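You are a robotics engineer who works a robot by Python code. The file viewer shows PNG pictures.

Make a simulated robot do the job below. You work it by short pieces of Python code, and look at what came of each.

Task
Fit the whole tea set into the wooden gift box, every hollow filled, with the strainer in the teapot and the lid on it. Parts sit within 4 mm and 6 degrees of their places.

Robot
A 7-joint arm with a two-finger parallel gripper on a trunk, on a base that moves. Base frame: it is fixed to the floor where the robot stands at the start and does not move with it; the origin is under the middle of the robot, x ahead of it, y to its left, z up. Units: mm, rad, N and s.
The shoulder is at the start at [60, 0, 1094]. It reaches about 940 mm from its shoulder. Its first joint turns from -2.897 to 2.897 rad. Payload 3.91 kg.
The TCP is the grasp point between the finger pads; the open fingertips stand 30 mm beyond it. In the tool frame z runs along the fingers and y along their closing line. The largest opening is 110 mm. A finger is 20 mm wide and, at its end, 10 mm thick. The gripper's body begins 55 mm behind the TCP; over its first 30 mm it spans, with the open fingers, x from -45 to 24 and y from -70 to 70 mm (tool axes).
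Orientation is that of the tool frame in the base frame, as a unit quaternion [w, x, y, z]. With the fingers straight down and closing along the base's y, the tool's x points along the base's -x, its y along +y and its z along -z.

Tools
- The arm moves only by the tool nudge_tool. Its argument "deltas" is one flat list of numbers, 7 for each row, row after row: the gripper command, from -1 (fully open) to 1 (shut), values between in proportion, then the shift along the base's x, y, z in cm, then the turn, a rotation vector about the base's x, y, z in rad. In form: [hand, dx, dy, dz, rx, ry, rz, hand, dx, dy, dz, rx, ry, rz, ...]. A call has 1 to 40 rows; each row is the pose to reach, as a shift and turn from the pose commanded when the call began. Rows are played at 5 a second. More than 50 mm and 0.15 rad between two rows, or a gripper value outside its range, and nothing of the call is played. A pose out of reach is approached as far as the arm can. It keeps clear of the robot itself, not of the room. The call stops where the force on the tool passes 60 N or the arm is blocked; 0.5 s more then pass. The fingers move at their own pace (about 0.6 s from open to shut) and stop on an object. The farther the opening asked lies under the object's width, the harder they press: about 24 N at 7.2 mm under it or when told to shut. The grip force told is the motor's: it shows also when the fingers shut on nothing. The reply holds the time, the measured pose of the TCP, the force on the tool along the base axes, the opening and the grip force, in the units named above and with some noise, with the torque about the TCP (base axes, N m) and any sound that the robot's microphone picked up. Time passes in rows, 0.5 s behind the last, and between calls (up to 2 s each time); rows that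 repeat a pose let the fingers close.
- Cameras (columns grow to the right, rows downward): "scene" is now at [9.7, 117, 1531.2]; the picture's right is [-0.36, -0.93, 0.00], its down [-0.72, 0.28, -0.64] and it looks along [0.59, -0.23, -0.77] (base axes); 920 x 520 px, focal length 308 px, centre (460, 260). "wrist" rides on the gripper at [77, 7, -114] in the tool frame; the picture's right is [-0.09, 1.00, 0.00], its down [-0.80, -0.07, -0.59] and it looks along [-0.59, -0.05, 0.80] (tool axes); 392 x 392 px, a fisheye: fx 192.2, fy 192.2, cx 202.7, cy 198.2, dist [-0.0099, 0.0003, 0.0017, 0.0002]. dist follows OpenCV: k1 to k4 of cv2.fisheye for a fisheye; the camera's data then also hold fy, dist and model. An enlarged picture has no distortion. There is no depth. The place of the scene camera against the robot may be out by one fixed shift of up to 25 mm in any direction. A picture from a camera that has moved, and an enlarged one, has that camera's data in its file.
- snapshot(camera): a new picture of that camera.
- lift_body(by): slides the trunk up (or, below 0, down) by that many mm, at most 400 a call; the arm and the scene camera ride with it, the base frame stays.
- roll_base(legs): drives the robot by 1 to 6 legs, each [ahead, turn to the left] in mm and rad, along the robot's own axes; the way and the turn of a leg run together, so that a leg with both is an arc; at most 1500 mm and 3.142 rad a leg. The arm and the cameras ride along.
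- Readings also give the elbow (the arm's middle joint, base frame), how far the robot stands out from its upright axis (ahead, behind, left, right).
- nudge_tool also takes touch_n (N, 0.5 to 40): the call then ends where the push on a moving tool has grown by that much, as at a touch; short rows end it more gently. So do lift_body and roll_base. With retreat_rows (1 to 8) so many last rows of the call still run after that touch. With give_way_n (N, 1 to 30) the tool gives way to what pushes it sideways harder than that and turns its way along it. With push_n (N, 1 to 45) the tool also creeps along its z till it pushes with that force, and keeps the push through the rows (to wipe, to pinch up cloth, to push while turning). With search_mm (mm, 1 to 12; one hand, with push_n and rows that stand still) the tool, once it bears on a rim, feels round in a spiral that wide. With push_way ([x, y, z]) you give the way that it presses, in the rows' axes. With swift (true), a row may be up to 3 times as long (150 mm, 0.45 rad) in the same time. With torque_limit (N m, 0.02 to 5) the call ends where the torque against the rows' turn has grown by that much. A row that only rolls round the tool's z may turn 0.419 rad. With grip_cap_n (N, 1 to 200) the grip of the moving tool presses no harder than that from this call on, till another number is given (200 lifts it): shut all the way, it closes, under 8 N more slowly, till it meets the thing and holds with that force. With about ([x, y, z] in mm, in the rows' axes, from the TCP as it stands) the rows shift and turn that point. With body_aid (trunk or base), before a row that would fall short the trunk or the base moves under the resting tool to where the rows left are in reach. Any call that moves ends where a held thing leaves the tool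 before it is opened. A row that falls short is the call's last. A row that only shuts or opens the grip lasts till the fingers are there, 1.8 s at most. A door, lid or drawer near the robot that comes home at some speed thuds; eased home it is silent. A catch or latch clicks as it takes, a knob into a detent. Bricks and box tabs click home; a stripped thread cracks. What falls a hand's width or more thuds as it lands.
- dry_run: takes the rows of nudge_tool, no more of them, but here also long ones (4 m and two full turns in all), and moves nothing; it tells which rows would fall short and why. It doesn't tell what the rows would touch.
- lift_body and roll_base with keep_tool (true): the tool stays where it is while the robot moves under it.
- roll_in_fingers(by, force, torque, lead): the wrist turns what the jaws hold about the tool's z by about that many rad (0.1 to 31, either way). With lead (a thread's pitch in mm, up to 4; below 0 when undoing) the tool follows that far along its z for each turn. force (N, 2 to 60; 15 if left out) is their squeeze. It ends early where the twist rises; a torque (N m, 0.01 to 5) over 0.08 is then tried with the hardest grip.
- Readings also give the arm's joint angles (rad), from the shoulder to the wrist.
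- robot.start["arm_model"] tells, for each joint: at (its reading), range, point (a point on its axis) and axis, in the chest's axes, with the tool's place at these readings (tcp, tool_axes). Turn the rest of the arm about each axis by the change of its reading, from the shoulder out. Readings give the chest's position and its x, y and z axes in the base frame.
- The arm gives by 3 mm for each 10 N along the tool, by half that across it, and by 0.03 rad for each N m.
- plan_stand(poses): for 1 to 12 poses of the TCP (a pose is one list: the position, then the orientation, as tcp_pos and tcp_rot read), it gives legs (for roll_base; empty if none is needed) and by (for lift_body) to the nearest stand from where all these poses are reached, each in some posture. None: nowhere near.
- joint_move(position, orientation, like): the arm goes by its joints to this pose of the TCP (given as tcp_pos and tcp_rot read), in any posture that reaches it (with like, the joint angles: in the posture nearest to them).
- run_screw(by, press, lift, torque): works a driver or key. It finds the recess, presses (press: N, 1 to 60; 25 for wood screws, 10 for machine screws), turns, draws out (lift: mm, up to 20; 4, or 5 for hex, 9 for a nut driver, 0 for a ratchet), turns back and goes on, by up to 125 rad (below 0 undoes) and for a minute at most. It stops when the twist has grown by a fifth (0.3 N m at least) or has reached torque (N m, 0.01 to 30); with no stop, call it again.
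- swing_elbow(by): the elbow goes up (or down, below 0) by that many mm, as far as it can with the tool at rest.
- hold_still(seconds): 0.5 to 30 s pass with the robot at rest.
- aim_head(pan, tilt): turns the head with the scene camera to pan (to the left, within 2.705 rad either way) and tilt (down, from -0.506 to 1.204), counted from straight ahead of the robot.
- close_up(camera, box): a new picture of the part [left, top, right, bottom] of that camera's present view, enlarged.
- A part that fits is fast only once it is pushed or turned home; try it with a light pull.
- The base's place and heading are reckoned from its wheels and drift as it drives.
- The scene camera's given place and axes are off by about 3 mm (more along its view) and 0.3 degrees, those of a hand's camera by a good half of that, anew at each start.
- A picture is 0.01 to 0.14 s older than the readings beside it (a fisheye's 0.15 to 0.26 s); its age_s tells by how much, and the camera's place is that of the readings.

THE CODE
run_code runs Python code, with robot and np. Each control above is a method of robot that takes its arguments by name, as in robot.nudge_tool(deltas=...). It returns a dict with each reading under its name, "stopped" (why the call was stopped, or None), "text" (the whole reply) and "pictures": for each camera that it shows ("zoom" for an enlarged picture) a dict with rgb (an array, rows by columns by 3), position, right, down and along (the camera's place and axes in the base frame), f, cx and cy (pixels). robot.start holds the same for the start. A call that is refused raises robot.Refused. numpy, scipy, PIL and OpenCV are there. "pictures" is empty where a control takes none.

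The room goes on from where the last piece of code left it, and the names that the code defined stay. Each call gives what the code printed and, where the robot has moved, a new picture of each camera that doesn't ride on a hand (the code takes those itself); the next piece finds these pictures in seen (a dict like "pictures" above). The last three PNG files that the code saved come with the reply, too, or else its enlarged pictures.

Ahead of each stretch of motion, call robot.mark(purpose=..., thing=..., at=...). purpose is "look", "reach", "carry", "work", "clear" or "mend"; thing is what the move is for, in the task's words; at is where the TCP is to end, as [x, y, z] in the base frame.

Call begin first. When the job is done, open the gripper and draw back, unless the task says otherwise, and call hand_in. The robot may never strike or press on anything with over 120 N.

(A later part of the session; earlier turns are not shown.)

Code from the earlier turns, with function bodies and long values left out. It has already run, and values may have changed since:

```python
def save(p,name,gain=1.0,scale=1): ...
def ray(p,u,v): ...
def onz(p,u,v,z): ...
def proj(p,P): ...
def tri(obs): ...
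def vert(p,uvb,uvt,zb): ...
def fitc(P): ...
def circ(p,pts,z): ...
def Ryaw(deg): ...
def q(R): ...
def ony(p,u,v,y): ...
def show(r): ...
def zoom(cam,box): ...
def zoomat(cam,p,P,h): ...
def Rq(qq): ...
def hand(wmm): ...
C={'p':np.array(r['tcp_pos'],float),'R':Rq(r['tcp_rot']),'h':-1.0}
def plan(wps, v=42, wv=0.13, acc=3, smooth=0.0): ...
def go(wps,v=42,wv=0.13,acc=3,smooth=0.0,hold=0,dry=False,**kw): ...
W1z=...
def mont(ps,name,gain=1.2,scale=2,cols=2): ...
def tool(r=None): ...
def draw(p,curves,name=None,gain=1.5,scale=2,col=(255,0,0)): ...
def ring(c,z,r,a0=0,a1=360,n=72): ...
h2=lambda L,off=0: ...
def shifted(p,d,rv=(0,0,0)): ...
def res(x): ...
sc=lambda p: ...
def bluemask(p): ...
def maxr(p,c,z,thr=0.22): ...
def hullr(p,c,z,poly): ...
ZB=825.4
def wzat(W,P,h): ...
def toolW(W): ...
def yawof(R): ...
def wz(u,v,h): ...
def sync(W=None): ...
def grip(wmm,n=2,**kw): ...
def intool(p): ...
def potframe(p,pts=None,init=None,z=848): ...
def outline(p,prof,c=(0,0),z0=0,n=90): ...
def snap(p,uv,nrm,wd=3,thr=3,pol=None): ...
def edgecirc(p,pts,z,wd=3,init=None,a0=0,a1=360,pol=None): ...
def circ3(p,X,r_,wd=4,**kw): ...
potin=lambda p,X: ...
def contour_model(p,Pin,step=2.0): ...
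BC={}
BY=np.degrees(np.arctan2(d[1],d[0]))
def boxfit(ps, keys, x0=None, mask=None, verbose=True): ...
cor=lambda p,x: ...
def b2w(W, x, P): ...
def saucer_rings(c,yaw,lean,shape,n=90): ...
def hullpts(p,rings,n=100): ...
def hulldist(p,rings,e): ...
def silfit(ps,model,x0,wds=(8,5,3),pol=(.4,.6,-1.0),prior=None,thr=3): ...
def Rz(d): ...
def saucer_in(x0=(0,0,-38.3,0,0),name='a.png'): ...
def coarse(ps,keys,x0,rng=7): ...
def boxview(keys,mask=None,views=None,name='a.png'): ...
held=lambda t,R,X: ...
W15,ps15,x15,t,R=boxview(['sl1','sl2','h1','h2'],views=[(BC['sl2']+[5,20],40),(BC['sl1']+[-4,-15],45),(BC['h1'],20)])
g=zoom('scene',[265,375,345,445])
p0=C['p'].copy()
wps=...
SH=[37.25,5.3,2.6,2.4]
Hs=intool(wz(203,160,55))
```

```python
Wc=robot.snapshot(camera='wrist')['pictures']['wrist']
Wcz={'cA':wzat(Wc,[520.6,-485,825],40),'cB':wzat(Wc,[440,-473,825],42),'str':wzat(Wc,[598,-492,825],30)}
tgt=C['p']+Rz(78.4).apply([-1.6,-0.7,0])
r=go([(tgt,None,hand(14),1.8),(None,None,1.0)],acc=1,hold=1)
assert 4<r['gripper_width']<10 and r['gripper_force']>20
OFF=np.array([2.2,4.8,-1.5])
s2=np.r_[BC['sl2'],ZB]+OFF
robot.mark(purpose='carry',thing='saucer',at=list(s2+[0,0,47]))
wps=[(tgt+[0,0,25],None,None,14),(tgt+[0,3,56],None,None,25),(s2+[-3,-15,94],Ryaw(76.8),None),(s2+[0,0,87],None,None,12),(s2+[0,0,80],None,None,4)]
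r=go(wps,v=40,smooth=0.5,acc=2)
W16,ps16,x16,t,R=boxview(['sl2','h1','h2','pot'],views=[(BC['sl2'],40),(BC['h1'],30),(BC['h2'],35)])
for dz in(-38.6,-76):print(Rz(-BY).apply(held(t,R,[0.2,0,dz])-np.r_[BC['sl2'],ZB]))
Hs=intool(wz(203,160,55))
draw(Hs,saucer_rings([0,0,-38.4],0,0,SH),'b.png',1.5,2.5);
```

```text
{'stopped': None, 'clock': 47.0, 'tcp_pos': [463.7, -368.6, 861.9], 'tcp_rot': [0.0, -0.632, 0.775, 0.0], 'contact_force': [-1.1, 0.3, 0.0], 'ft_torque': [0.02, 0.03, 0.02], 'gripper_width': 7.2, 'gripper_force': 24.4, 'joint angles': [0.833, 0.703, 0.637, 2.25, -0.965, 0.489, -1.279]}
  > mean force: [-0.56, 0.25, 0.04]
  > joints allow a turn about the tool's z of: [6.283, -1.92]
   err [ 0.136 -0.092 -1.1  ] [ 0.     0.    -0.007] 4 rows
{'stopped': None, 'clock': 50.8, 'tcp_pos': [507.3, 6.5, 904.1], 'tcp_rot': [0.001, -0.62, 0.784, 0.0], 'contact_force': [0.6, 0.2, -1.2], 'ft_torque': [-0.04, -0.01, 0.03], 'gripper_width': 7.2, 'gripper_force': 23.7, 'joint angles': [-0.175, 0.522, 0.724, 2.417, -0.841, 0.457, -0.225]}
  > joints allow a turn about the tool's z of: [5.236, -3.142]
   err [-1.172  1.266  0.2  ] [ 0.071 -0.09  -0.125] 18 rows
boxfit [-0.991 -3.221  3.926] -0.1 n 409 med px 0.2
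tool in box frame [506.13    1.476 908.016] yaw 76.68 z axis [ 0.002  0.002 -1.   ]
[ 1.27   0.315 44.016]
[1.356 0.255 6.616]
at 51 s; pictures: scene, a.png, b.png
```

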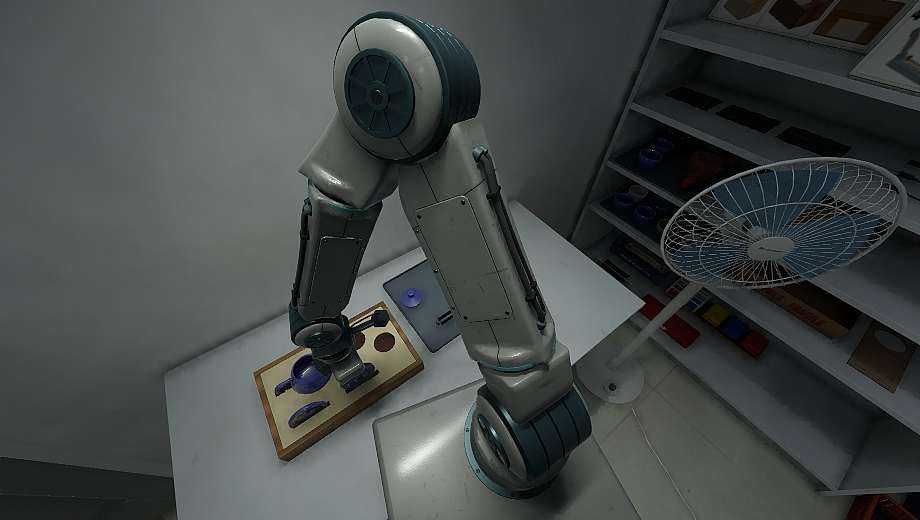

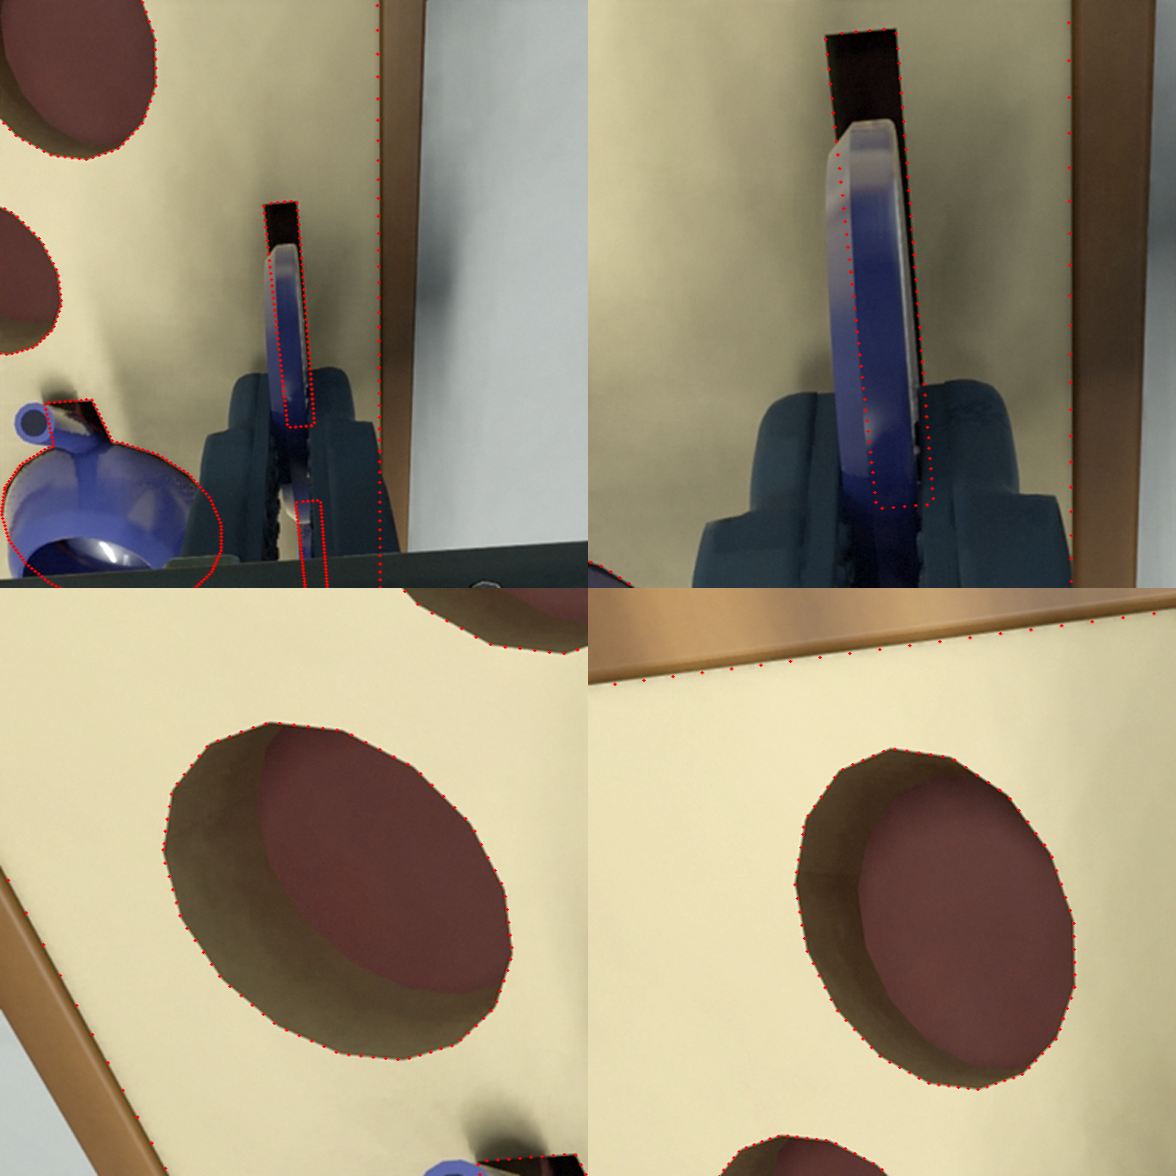

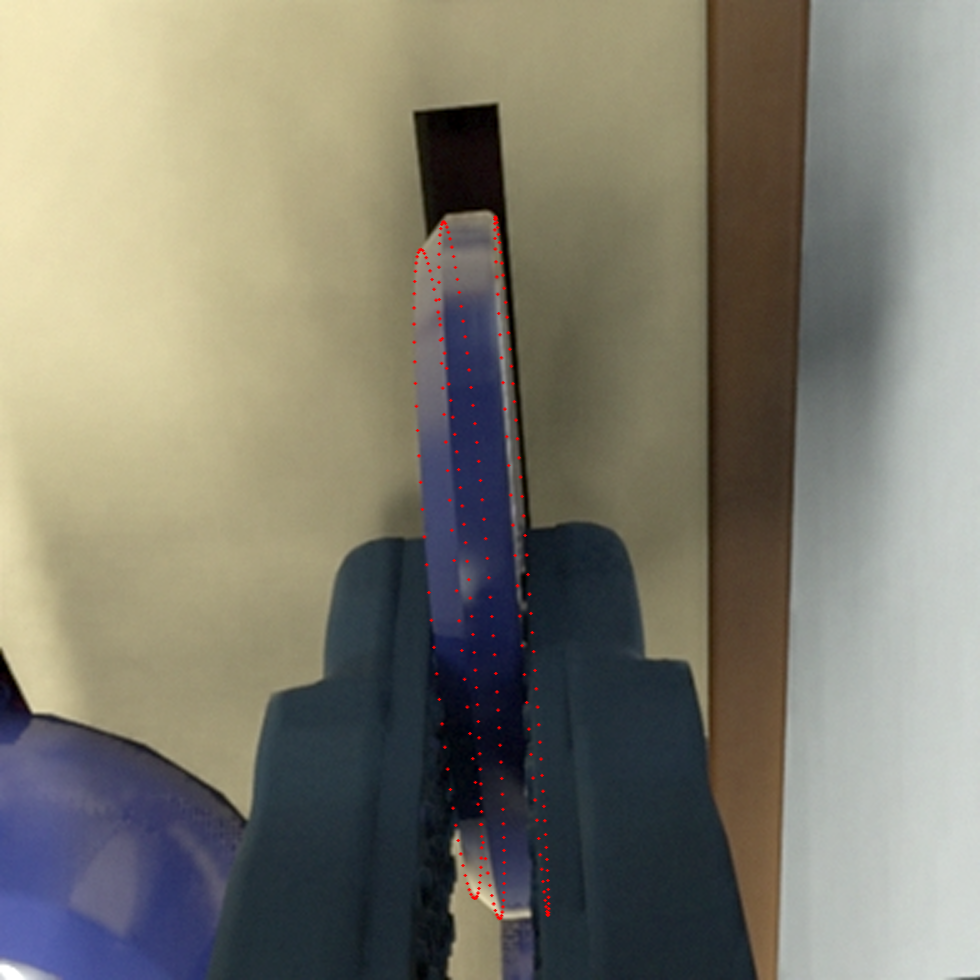

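```python
p0=C['p']+Rz(BY).apply([-0.6,-0.2,0])
r=go([(p0+[0,0,-3],None,None,3),(p0+[0,0,-9],None,None,3),(p0+[0,0,-31],None,None,5),(p0+[0,0,-39],None,None,2)],acc=1,touch_n=4)
W17,ps17,x17,t,R=boxview(['sl2','h1','h2','pot'],views=[(BC['sl2']+[-4,-15],45),(BC['h1'],30),(BC['h2'],35)])
for dz in(-38.2,-75.5):print(Rz(-BY).apply(held(t,R,[-0.5,0,dz])-np.r_[BC['sl2'],ZB]))
mont([Wcz['cA'],Wcz['cB'],Wcz['str'],W1z['str']],'b.png',1.5,1.8)
```

```text
{'stopped': "stopped in row 11: the force on the tool changed by as much as was asked; the commanded pose now lies on the row's line, as far along as the tool got", 'clock': 53.6, 'tcp_pos': [507.6, 4.1, 870.1], 'tcp_rot': [0.0, -0.62, 0.784, -0.001], 'contact_force': [0.0, 0.7, 0.8], 'ft_torque': [-0.03, 0.03, 0.01], 'gripper_width': 7.2, 'gripper_force': 24.2, 'joint angles': [-0.304, 0.593, 0.571, 2.414, -0.984, 0.37, -0.094]}
  > joints allow a turn about the tool's z of: [5.236, -3.142]
  > stopped in row 11: the force on the tool changed by as much as was asked; the commanded pose now lies on the row's line, as far along as the tool got
   err [-0.928 -0.505  5.2  ] [-0.09  -0.071 -0.125] 13 rows
boxfit [-1.472 -3.065  1.223] -0.08 n 280 med px 0.19
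tool in box frame [506.911   1.132 871.583] yaw 76.67 z axis [ 0.001  0.002 -1.   ]
[ 0.405 -0.472  7.982]
[  0.481  -0.483 -29.318]
at 54 s; pictures: scene, a.png, b.png
```

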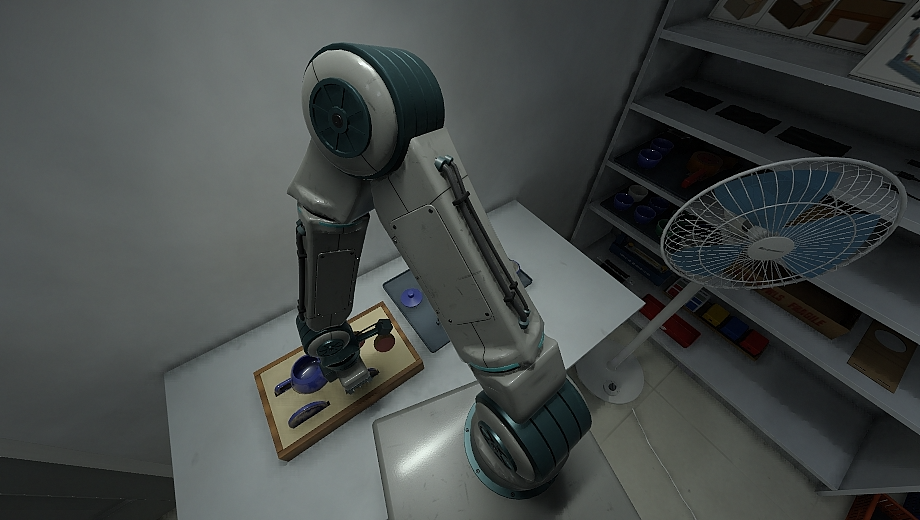

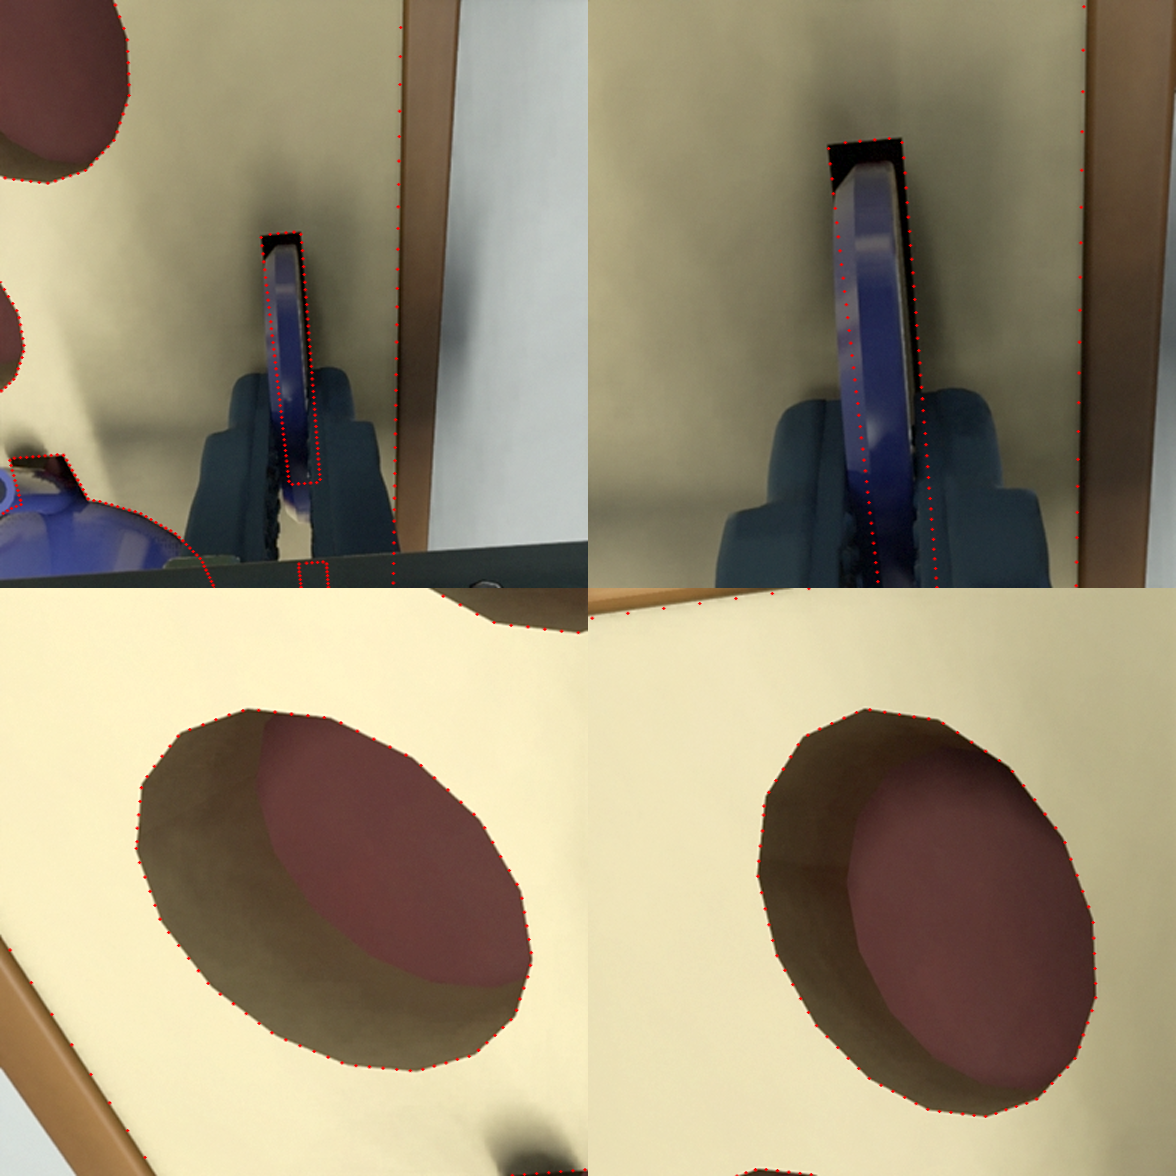

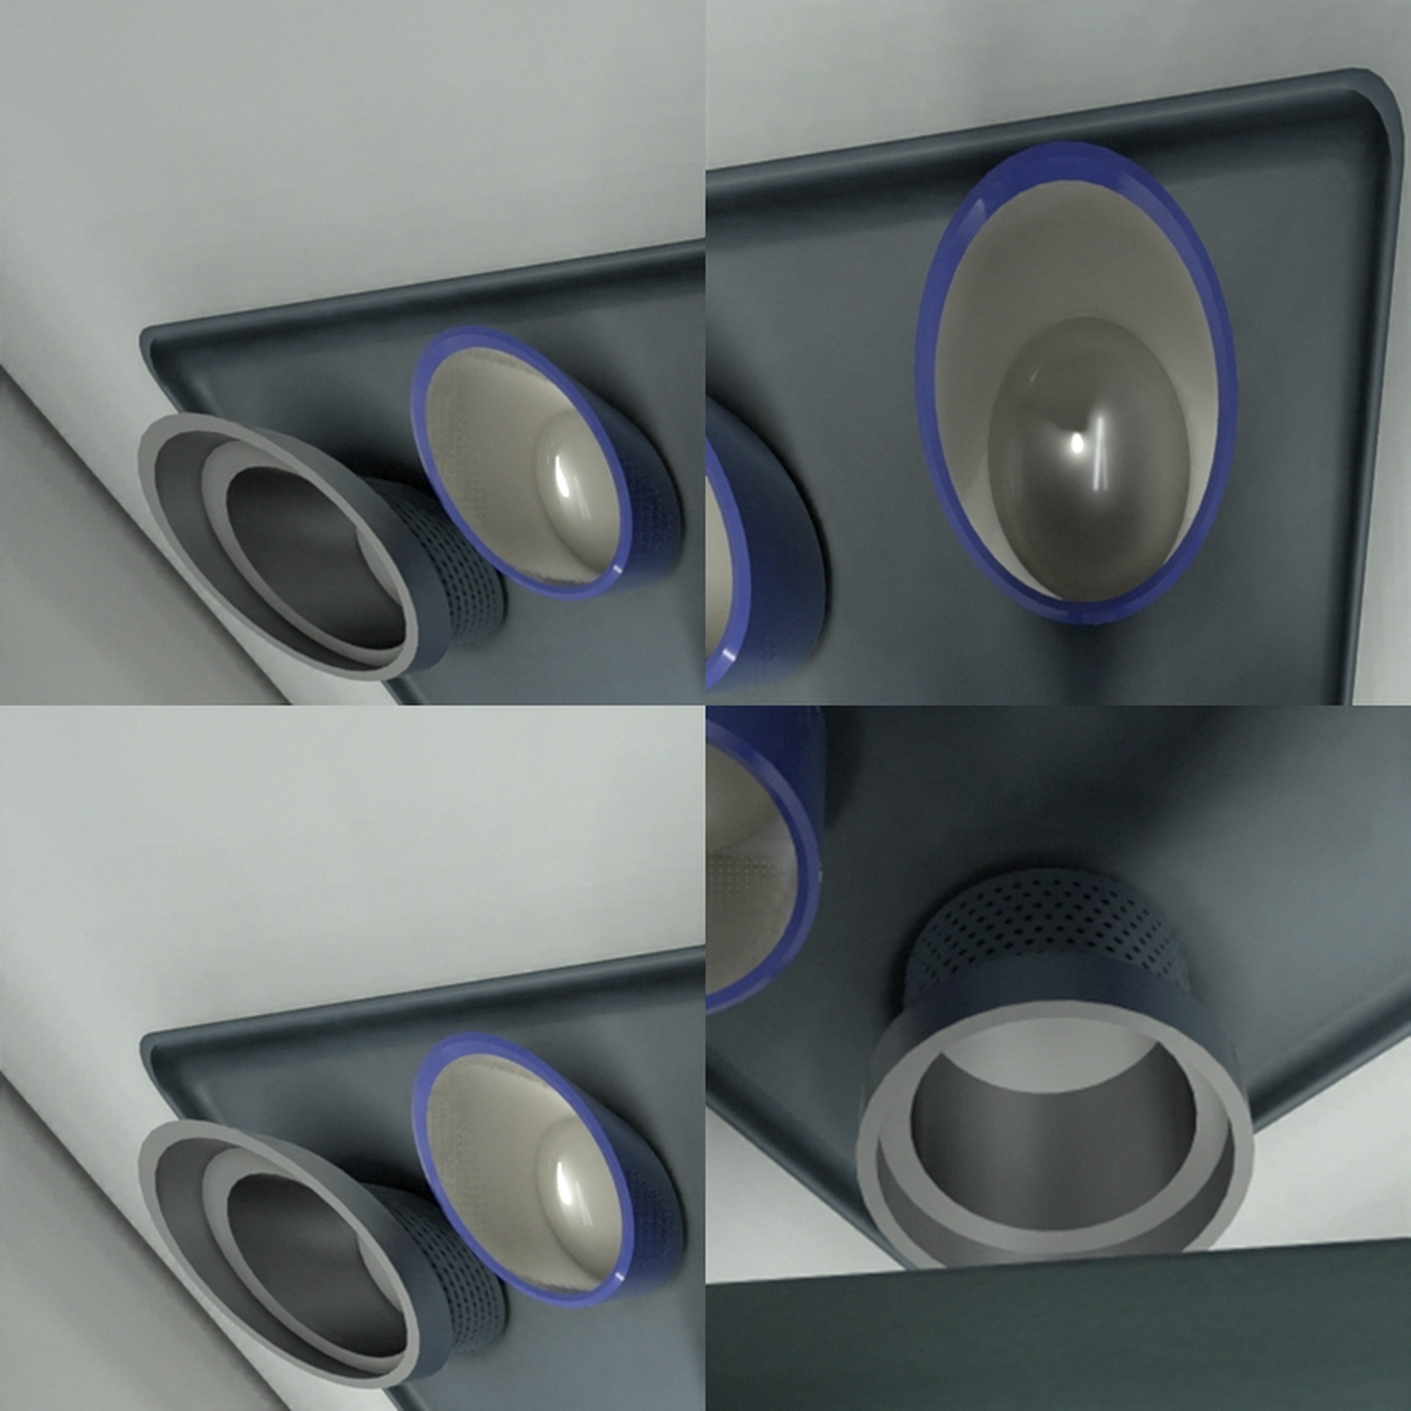

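```python
RC=21.8
print(circ3(Wcz['cB'],[440,-473,832],RC,wd=7,pol=(-.7,-.7,.5)),circ3(Wcz['cA'],[520.6,-485,832],RC,wd=5,pol=(-.7,-.7,.5)))
C['p']=np.array([508.2,4.4,870.0]);C['R']=Ryaw(76.8);p0=C['p'].copy()
robot.mark(purpose='clear',thing='saucer',at=list(p0+[0,0,42]))
r=grip(28,1)
robot.mark(purpose='reach',thing='cup',at=[440,-473,849])
wps=[(p0+[0,0,42],None,None,25),([505,-200,905],None,hand(64)),([440,-473,884],None,None),([440,-473,856],None,None,14),([440,-473,850],None,None,5)]
r=go(wps,v=42,smooth=0.5,acc=2)
def cupin(x0=(0,0,-18),name='b.png',wd=9):
    p=intool(wz(203,172,52));X,sd,n=circ3(p,x0,RC,wd=wd,pol=(-.7,-.7,.5));X,sd,n=circ3(p,X,RC,wd=3,pol=(-.7,-.7,.5));print('cup in tool',X,sd,n)
    draw(p,[ring(X,X[2],RC),ring(X,X[2]-1,24.4),ring(X,X[2]-42,24.4,100,260,30)],name,1.5,2.5);return X
X=cupin()
```

```text
(array([ 439.727, -472.556,  830.566]), np.float64(0.03), 70) (array([ 520.744, -484.832,  830.454]), np.float64(0.05), 66)
{'stopped': None, 'clock': 54.1, 'tcp_pos': [508.6, 4.9, 869.9], 'tcp_rot': [0.0, -0.62, 0.784, -0.001], 'contact_force': [-0.6, 0.2, 0.9], 'ft_torque': [0.03, 0.01, 0.0], 'gripper_width': 28.4, 'gripper_force': 0.2, 'joint angles': [-0.3, 0.595, 0.571, 2.412, -0.984, 0.372, -0.098]}
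  > mean force: [-0.22, 0.12, 0.48]
  > joints allow a turn about the tool's z of: [5.236, -3.142]
{'stopped': None, 'clock': 58.2, 'tcp_pos': [440.0, -473.0, 848.7], 'tcp_rot': [-0.002, -0.621, 0.784, 0.001], 'contact_force': [0.1, -0.1, 0.3], 'ft_torque': [0.02, 0.01, 0.01], 'gripper_width': 63.1, 'gripper_force': 0.0, 'joint angles': [1.002, 0.826, 0.642, 2.03, -0.908, 0.599, -1.56]}
  > joints allow a turn about the tool's z of: [6.283, -1.745]
   err [ 0.   0.  -1.3] [-0.053  0.251 -0.035] 19 rows
cup in tool [ -1.125   0.015 -21.401] 0.04 67
at 58 s; pictures: scene, b.png
```

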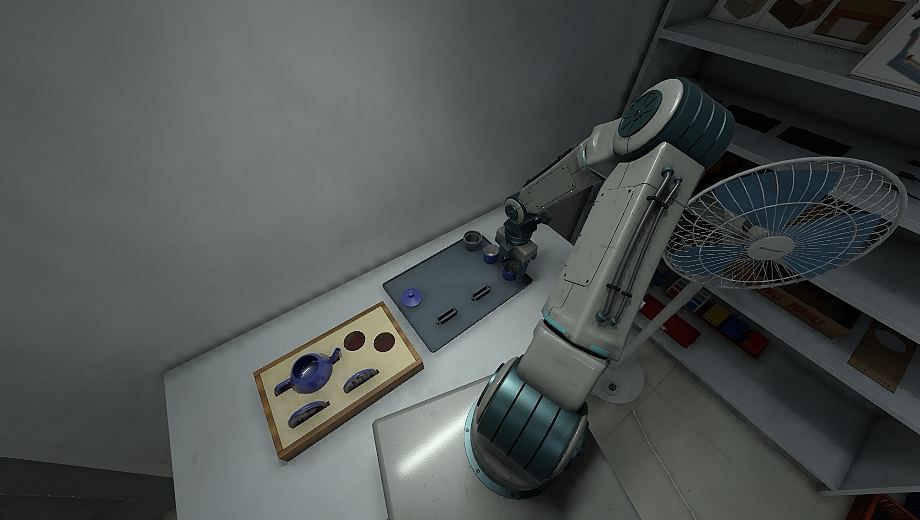

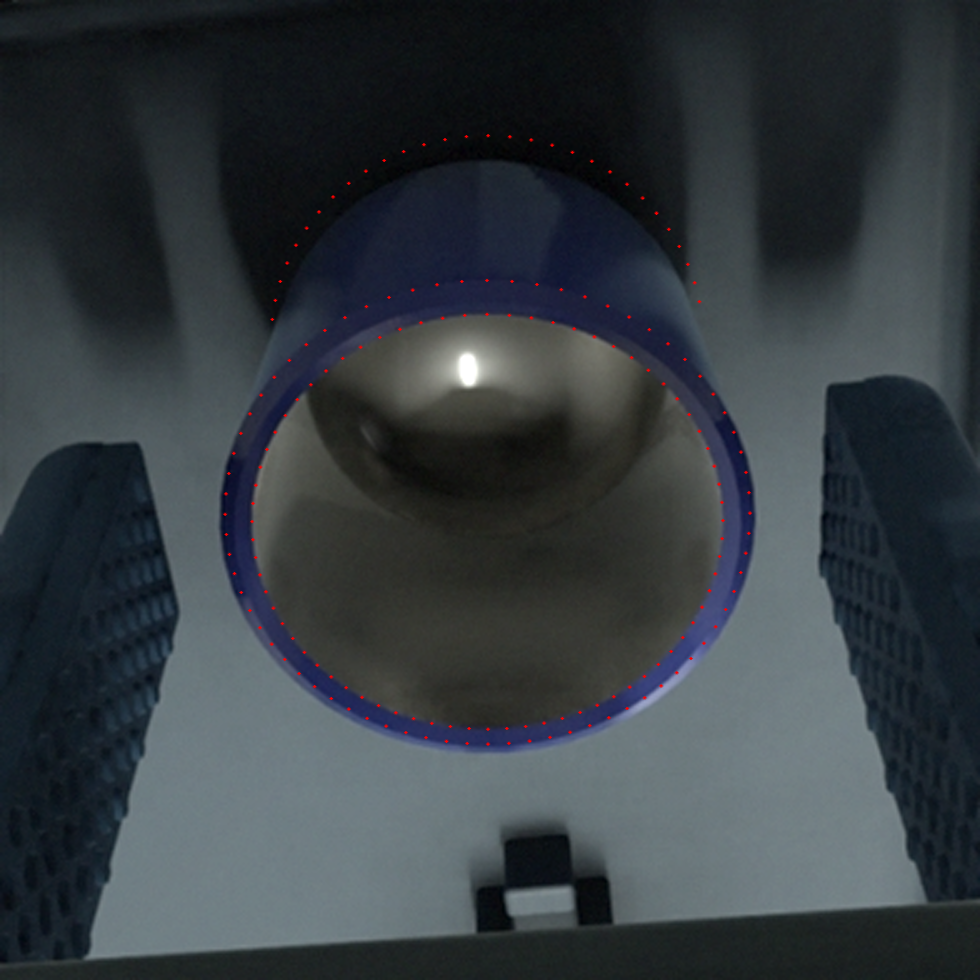

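```python
tgt=C['p']+Rz(76.8).apply([-1.1,0,-2.8])
r=go([(tgt,None,hand(55),2.5),(None,None,hand(36))],acc=1,hold=1)
assert 44<r['gripper_width']<52 and r['gripper_force']>20
X=cupin((0,0,-18.5))
OFF=np.array([2.0,3.8,-2.0])
h1=np.r_[BC['h1'],ZB]+OFF
robot.mark(purpose='carry',thing='cup',at=list(h1+[0,0,33]))
wps=[(tgt+[0,0,15],None,None,12),(tgt+[8,35,55],None,None,28),(h1+[-4,-14,80],None,None),(h1+[0,0,73],None,None,12),(h1+[0,0,66],None,None,4)]
r=go(wps,v=40,smooth=0.5,acc=2)
W18,ps18,x18,t,R=boxview(['sl2','h1','h2'],views=[(BC['h1'],45),(BC['h2'],45),(BC['sl2'],30)])
X=cupin(X)
for dz in(0,-44):print(held(t,R,X+[0,0,dz])-np.r_[BC['h1'],ZB])
```

```text
{'stopped': None, 'clock': 59.4, 'tcp_pos': [440.2, -473.8, 848.0], 'tcp_rot': [-0.002, -0.621, 0.784, 0.001], 'contact_force': [-0.2, 1.0, 1.8], 'ft_torque': [0.05, 0.03, 0.0], 'gripper_width': 48.5, 'gripper_force': 24.2, 'joint angles': [1.002, 0.833, 0.641, 2.023, -0.909, 0.6, -1.564]}
  > joints allow a turn about the tool's z of: [6.283, -1.745]
   err [0.451 0.271 0.8  ] [-0.053  0.251 -0.035] 4 rows
cup in tool [  0.467   0.032 -17.177] 0.04 64
{'stopped': None, 'clock': 63.5, 'tcp_pos': [598.2, -41.6, 889.6], 'tcp_rot': [0.001, -0.621, 0.784, 0.0], 'contact_force': [0.7, -0.3, -0.6], 'ft_torque': [0.01, 0.0, -0.02], 'gripper_width': 48.5, 'gripper_force': 24.1, 'joint angles': [-0.054, 0.682, 0.698, 2.171, -0.833, 0.579, -0.466]}
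  > joints allow a turn about the tool's z of: [5.236, -2.793]
   err [-0.636  1.038  0.2  ] [ 0.071 -0.09  -0.035] 19 rows
boxfit [-0.895 -2.881  2.899] -0.02 n 361 med px 0.11
tool in box frame [595.903 -46.665 891.732] yaw 76.76 z axis [ 0.     0.002 -1.   ]
cup in tool [  0.471   0.045 -17.158] 0.03 65
[-0.866  0.271 49.174]
[-0.861  0.349  5.174]
at 64 s; pictures: scene, a.png, b.png
```

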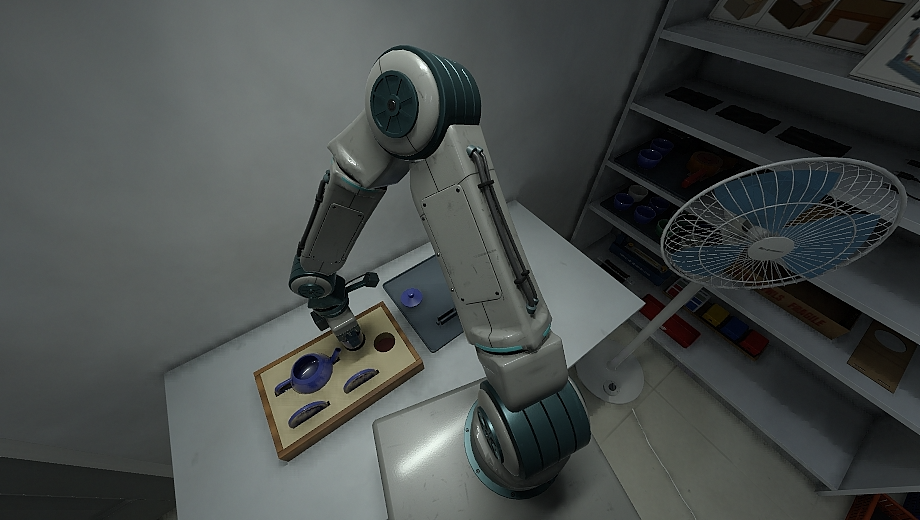

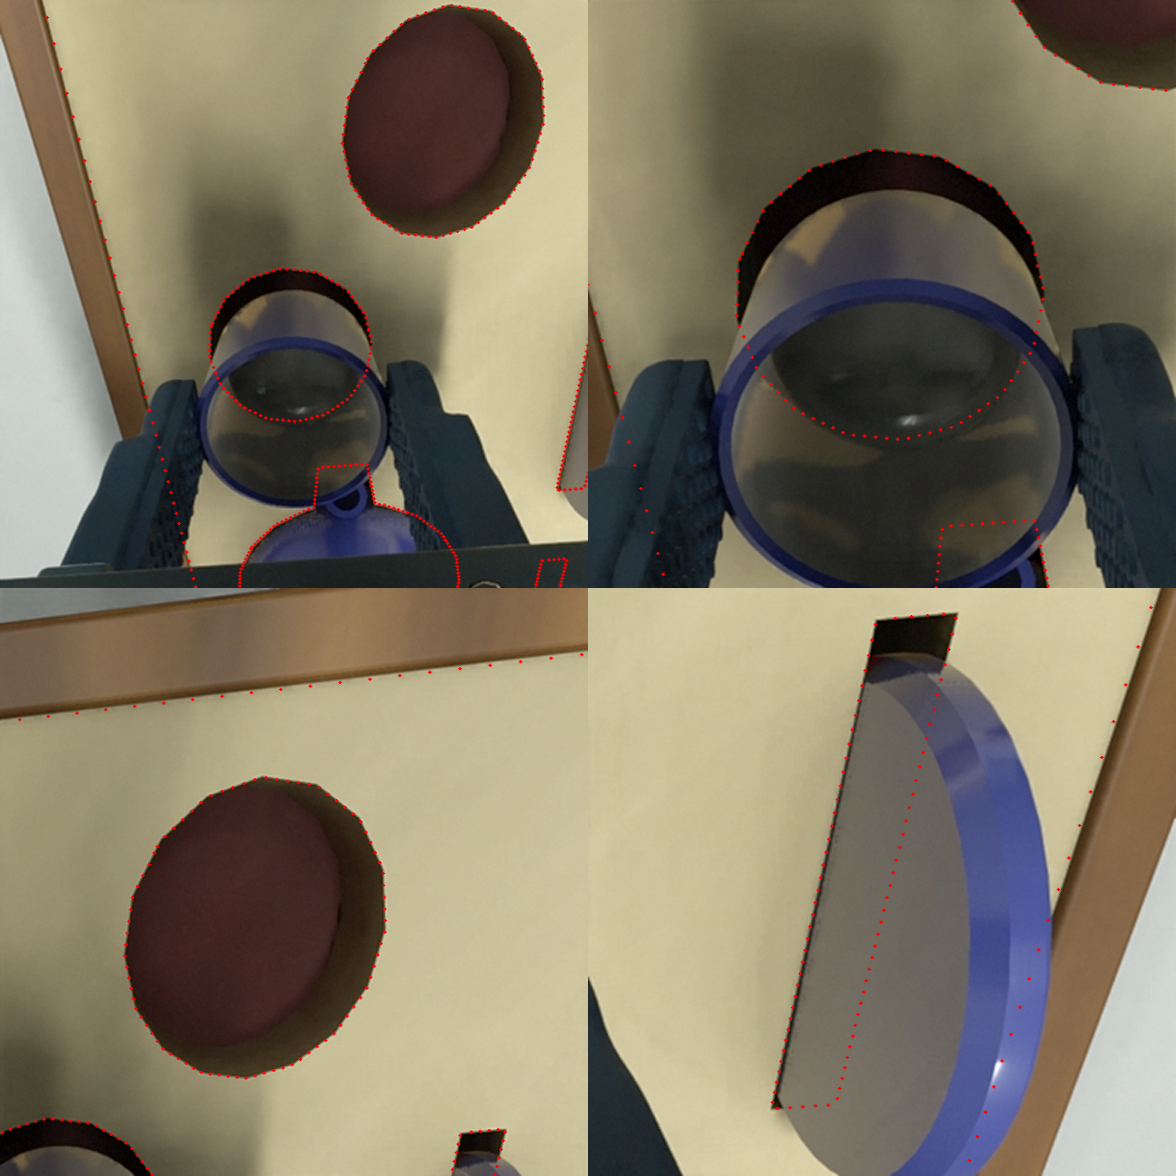

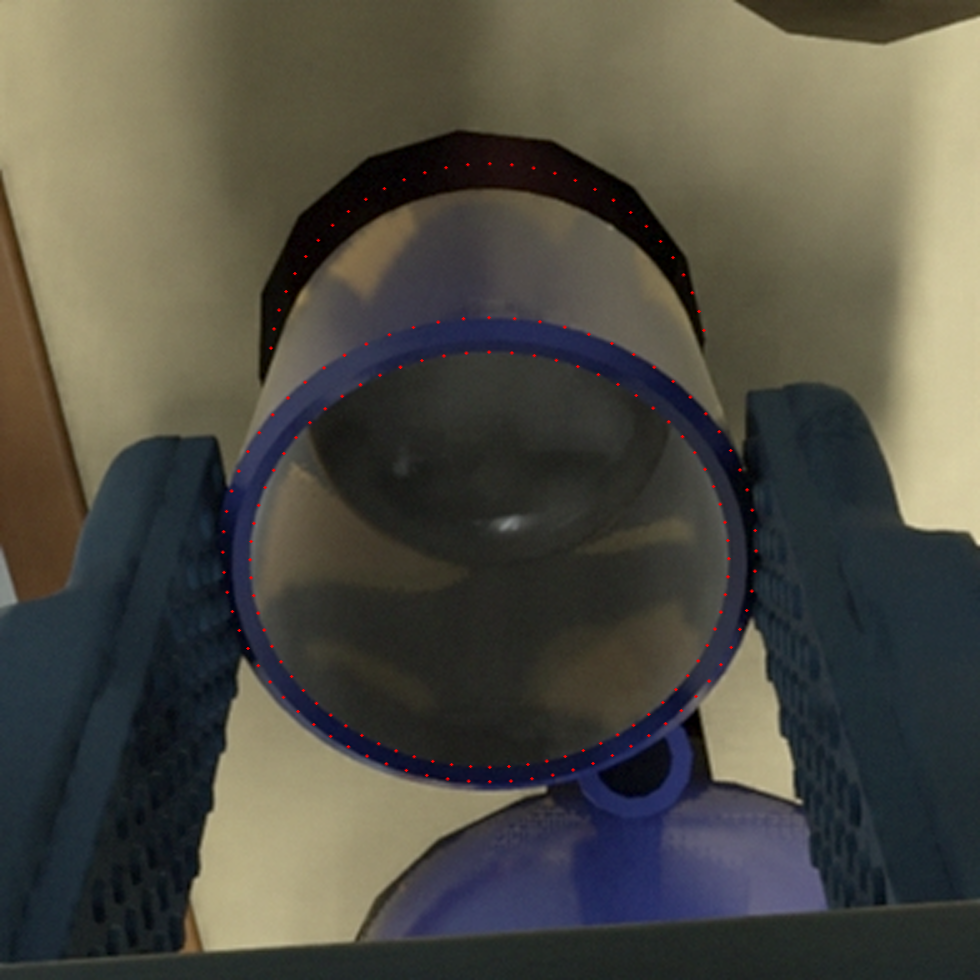

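```python
p0=C['p']+[0.6,-0.4,0]
r=go([(p0+[0,0,-3],None,None,3),(p0+[0,0,-29],None,None,5),(p0+[0,0,-37],None,None,2)],acc=1,touch_n=4)
W19,ps19,x19,t,R=boxview(['sl2','h1','h2'],views=[(BC['h1'],45),(BC['h2'],45),(BC['sl2'],30)])
X=cupin(X)
for dz in(0,-44):print(held(t,R,X+[0,0,dz])-np.r_[BC['h1'],ZB])
print(p0)
```

```text
{'stopped': "stopped in row 11: the force on the tool changed by as much as was asked; the commanded pose now lies on the row's line, as far along as the tool got", 'clock': 66.3, 'tcp_pos': [598.7, -41.7, 856.3], 'tcp_rot': [0.001, -0.622, 0.783, 0.0], 'contact_force': [-0.3, 0.1, 0.9], 'ft_torque': [-0.04, 0.0, -0.02], 'gripper_width': 48.5, 'gripper_force': 24.2, 'joint angles': [-0.124, 0.745, 0.609, 2.161, -0.913, 0.513, -0.398]}
  > joints allow a turn about the tool's z of: [5.236, -2.793]
  > stopped in row 11: the force on the tool changed by as much as was asked; the commanded pose now lies on the row's line, as far along as the tool got
   err [-0.736  1.338  3.9  ] [ 0.071 -0.09   0.126] 12 rows
boxfit [-1.181 -1.62   1.834] 0.0 n 203 med px 0.11
tool in box frame [596.878 -45.686 858.026] yaw 76.86 z axis [ 0.002  0.001 -1.   ]
cup in tool [  0.473   0.036 -17.158] 0.03 72
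[ 0.144  1.231 15.469]
[  0.221   1.261 -28.531]
[599.436 -43.038 889.4  ]
at 66 s; pictures: scene, a.png, b.png
```

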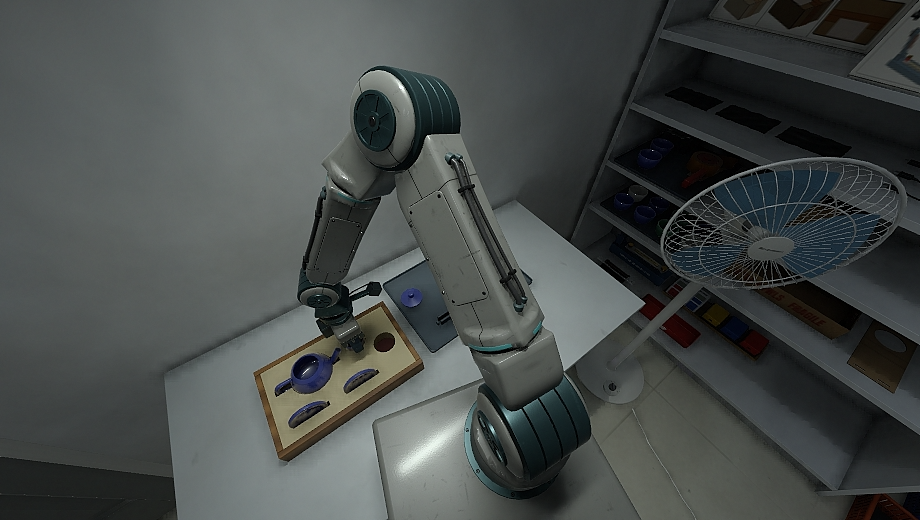

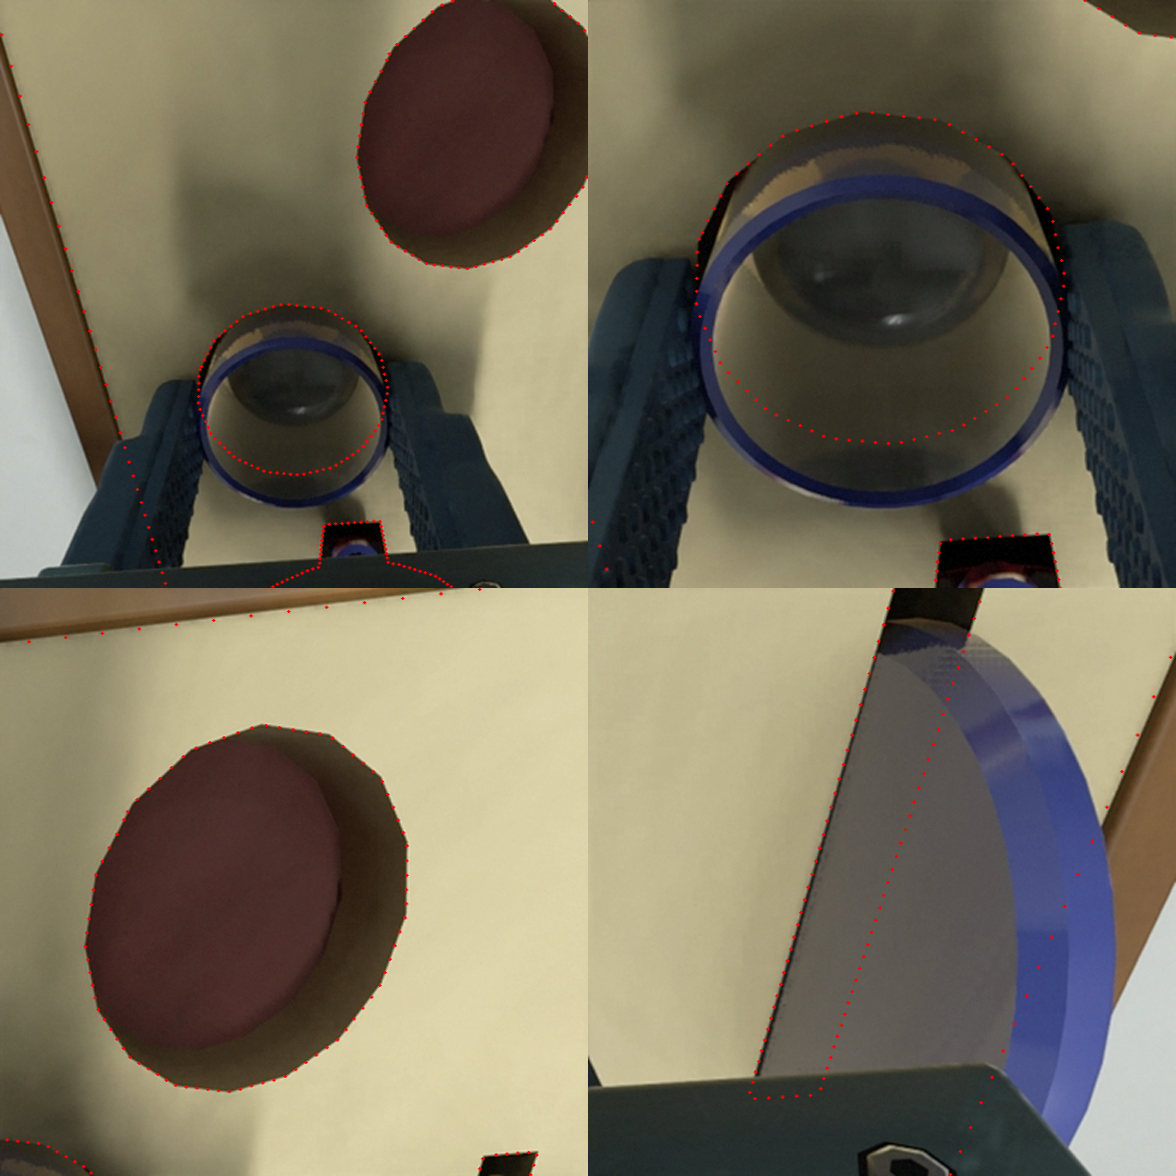

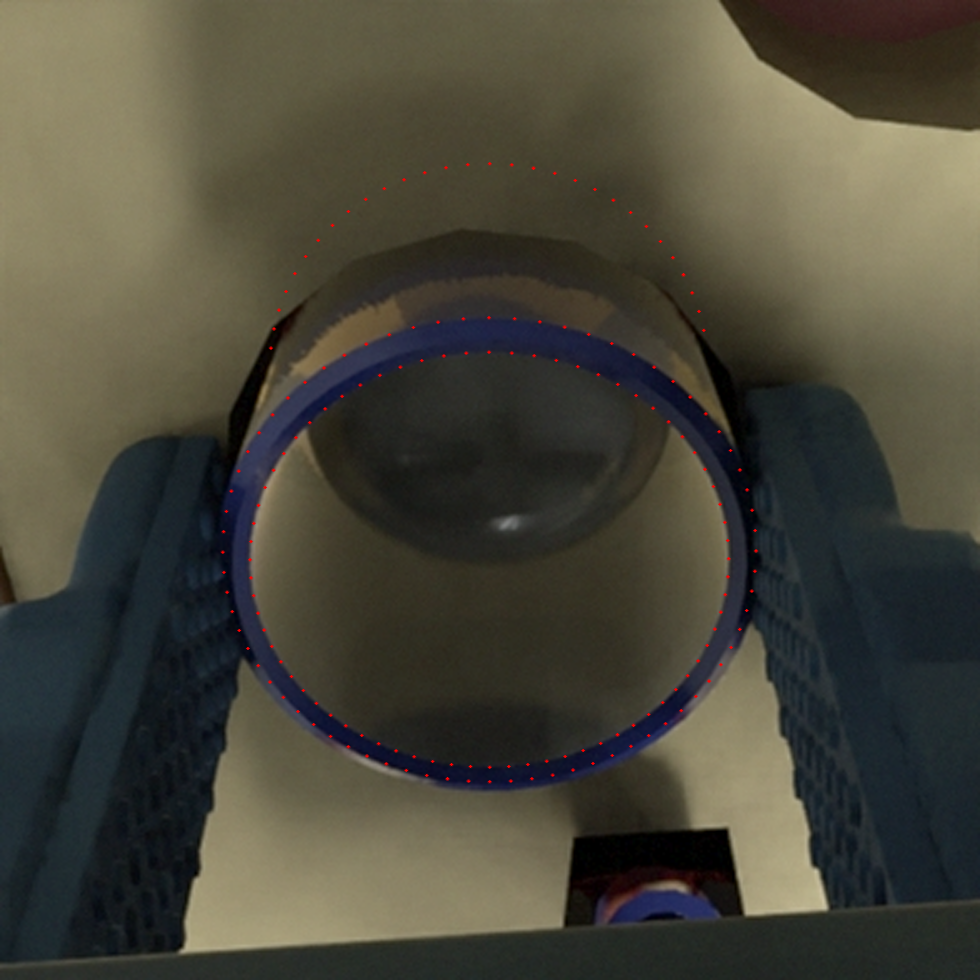

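```python
C['p']=np.array([599.3,-42.7,856.0]);C['R']=Ryaw(76.8);p0=C['p'].copy()
robot.mark(purpose='clear',thing='cup',at=list(p0+[0,0,28]))
r=grip(63,1)
robot.mark(purpose='reach',thing='cup',at=[520.6,-485.2,847.5])
wps=[(p0+[0,0,28],None,None,22),([520.6,-485.2,882],Ryaw(45),None),([520.6,-485.2,854],None,None,14),([520.6,-485.2,848],None,None,4)]
r=go(wps,v=42,smooth=0.5,acc=2)
X=cupin()
Ws=robot.snapshot(camera='wrist')['pictures']['wrist'];Wsz=wzat(Ws,[598,-492,820],36);save(Wsz,'a.png',1.5,2.5)
```

```text
{'stopped': None, 'clock': 66.6, 'tcp_pos': [598.8, -41.7, 856.1], 'tcp_rot': [0.0, -0.622, 0.783, 0.0], 'contact_force': [-0.2, 0.4, -0.1], 'ft_torque': [0.02, -0.01, -0.01], 'gripper_width': 63.5, 'gripper_force': 0.0, 'joint angles': [-0.124, 0.747, 0.609, 2.161, -0.911, 0.513, -0.398]}
  > mean force: [0.35, -0.49, 0.35]
  > joints allow a turn about the tool's z of: [5.236, -2.793]
{'stopped': None, 'clock': 70.4, 'tcp_pos': [520.4, -487.0, 848.0], 'tcp_rot': [0.0, -0.383, 0.924, -0.002], 'contact_force': [0.3, -0.3, 0.7], 'ft_torque': [0.01, -0.03, 0.05], 'gripper_width': 63.5, 'gripper_force': 0.1, 'joint angles': [0.778, 0.883, 0.548, 1.815, -0.723, 0.653, -1.084]}
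  > joints allow a turn about the tool's z of: [5.585, -2.269]
   err [-0.2 -1.8  0. ] [-0.212 -0.088  0.028] 18 rows
cup in tool [  0.181   0.457 -19.188] 0.04 59
at 70 s; pictures: scene, b.png, a.png
```

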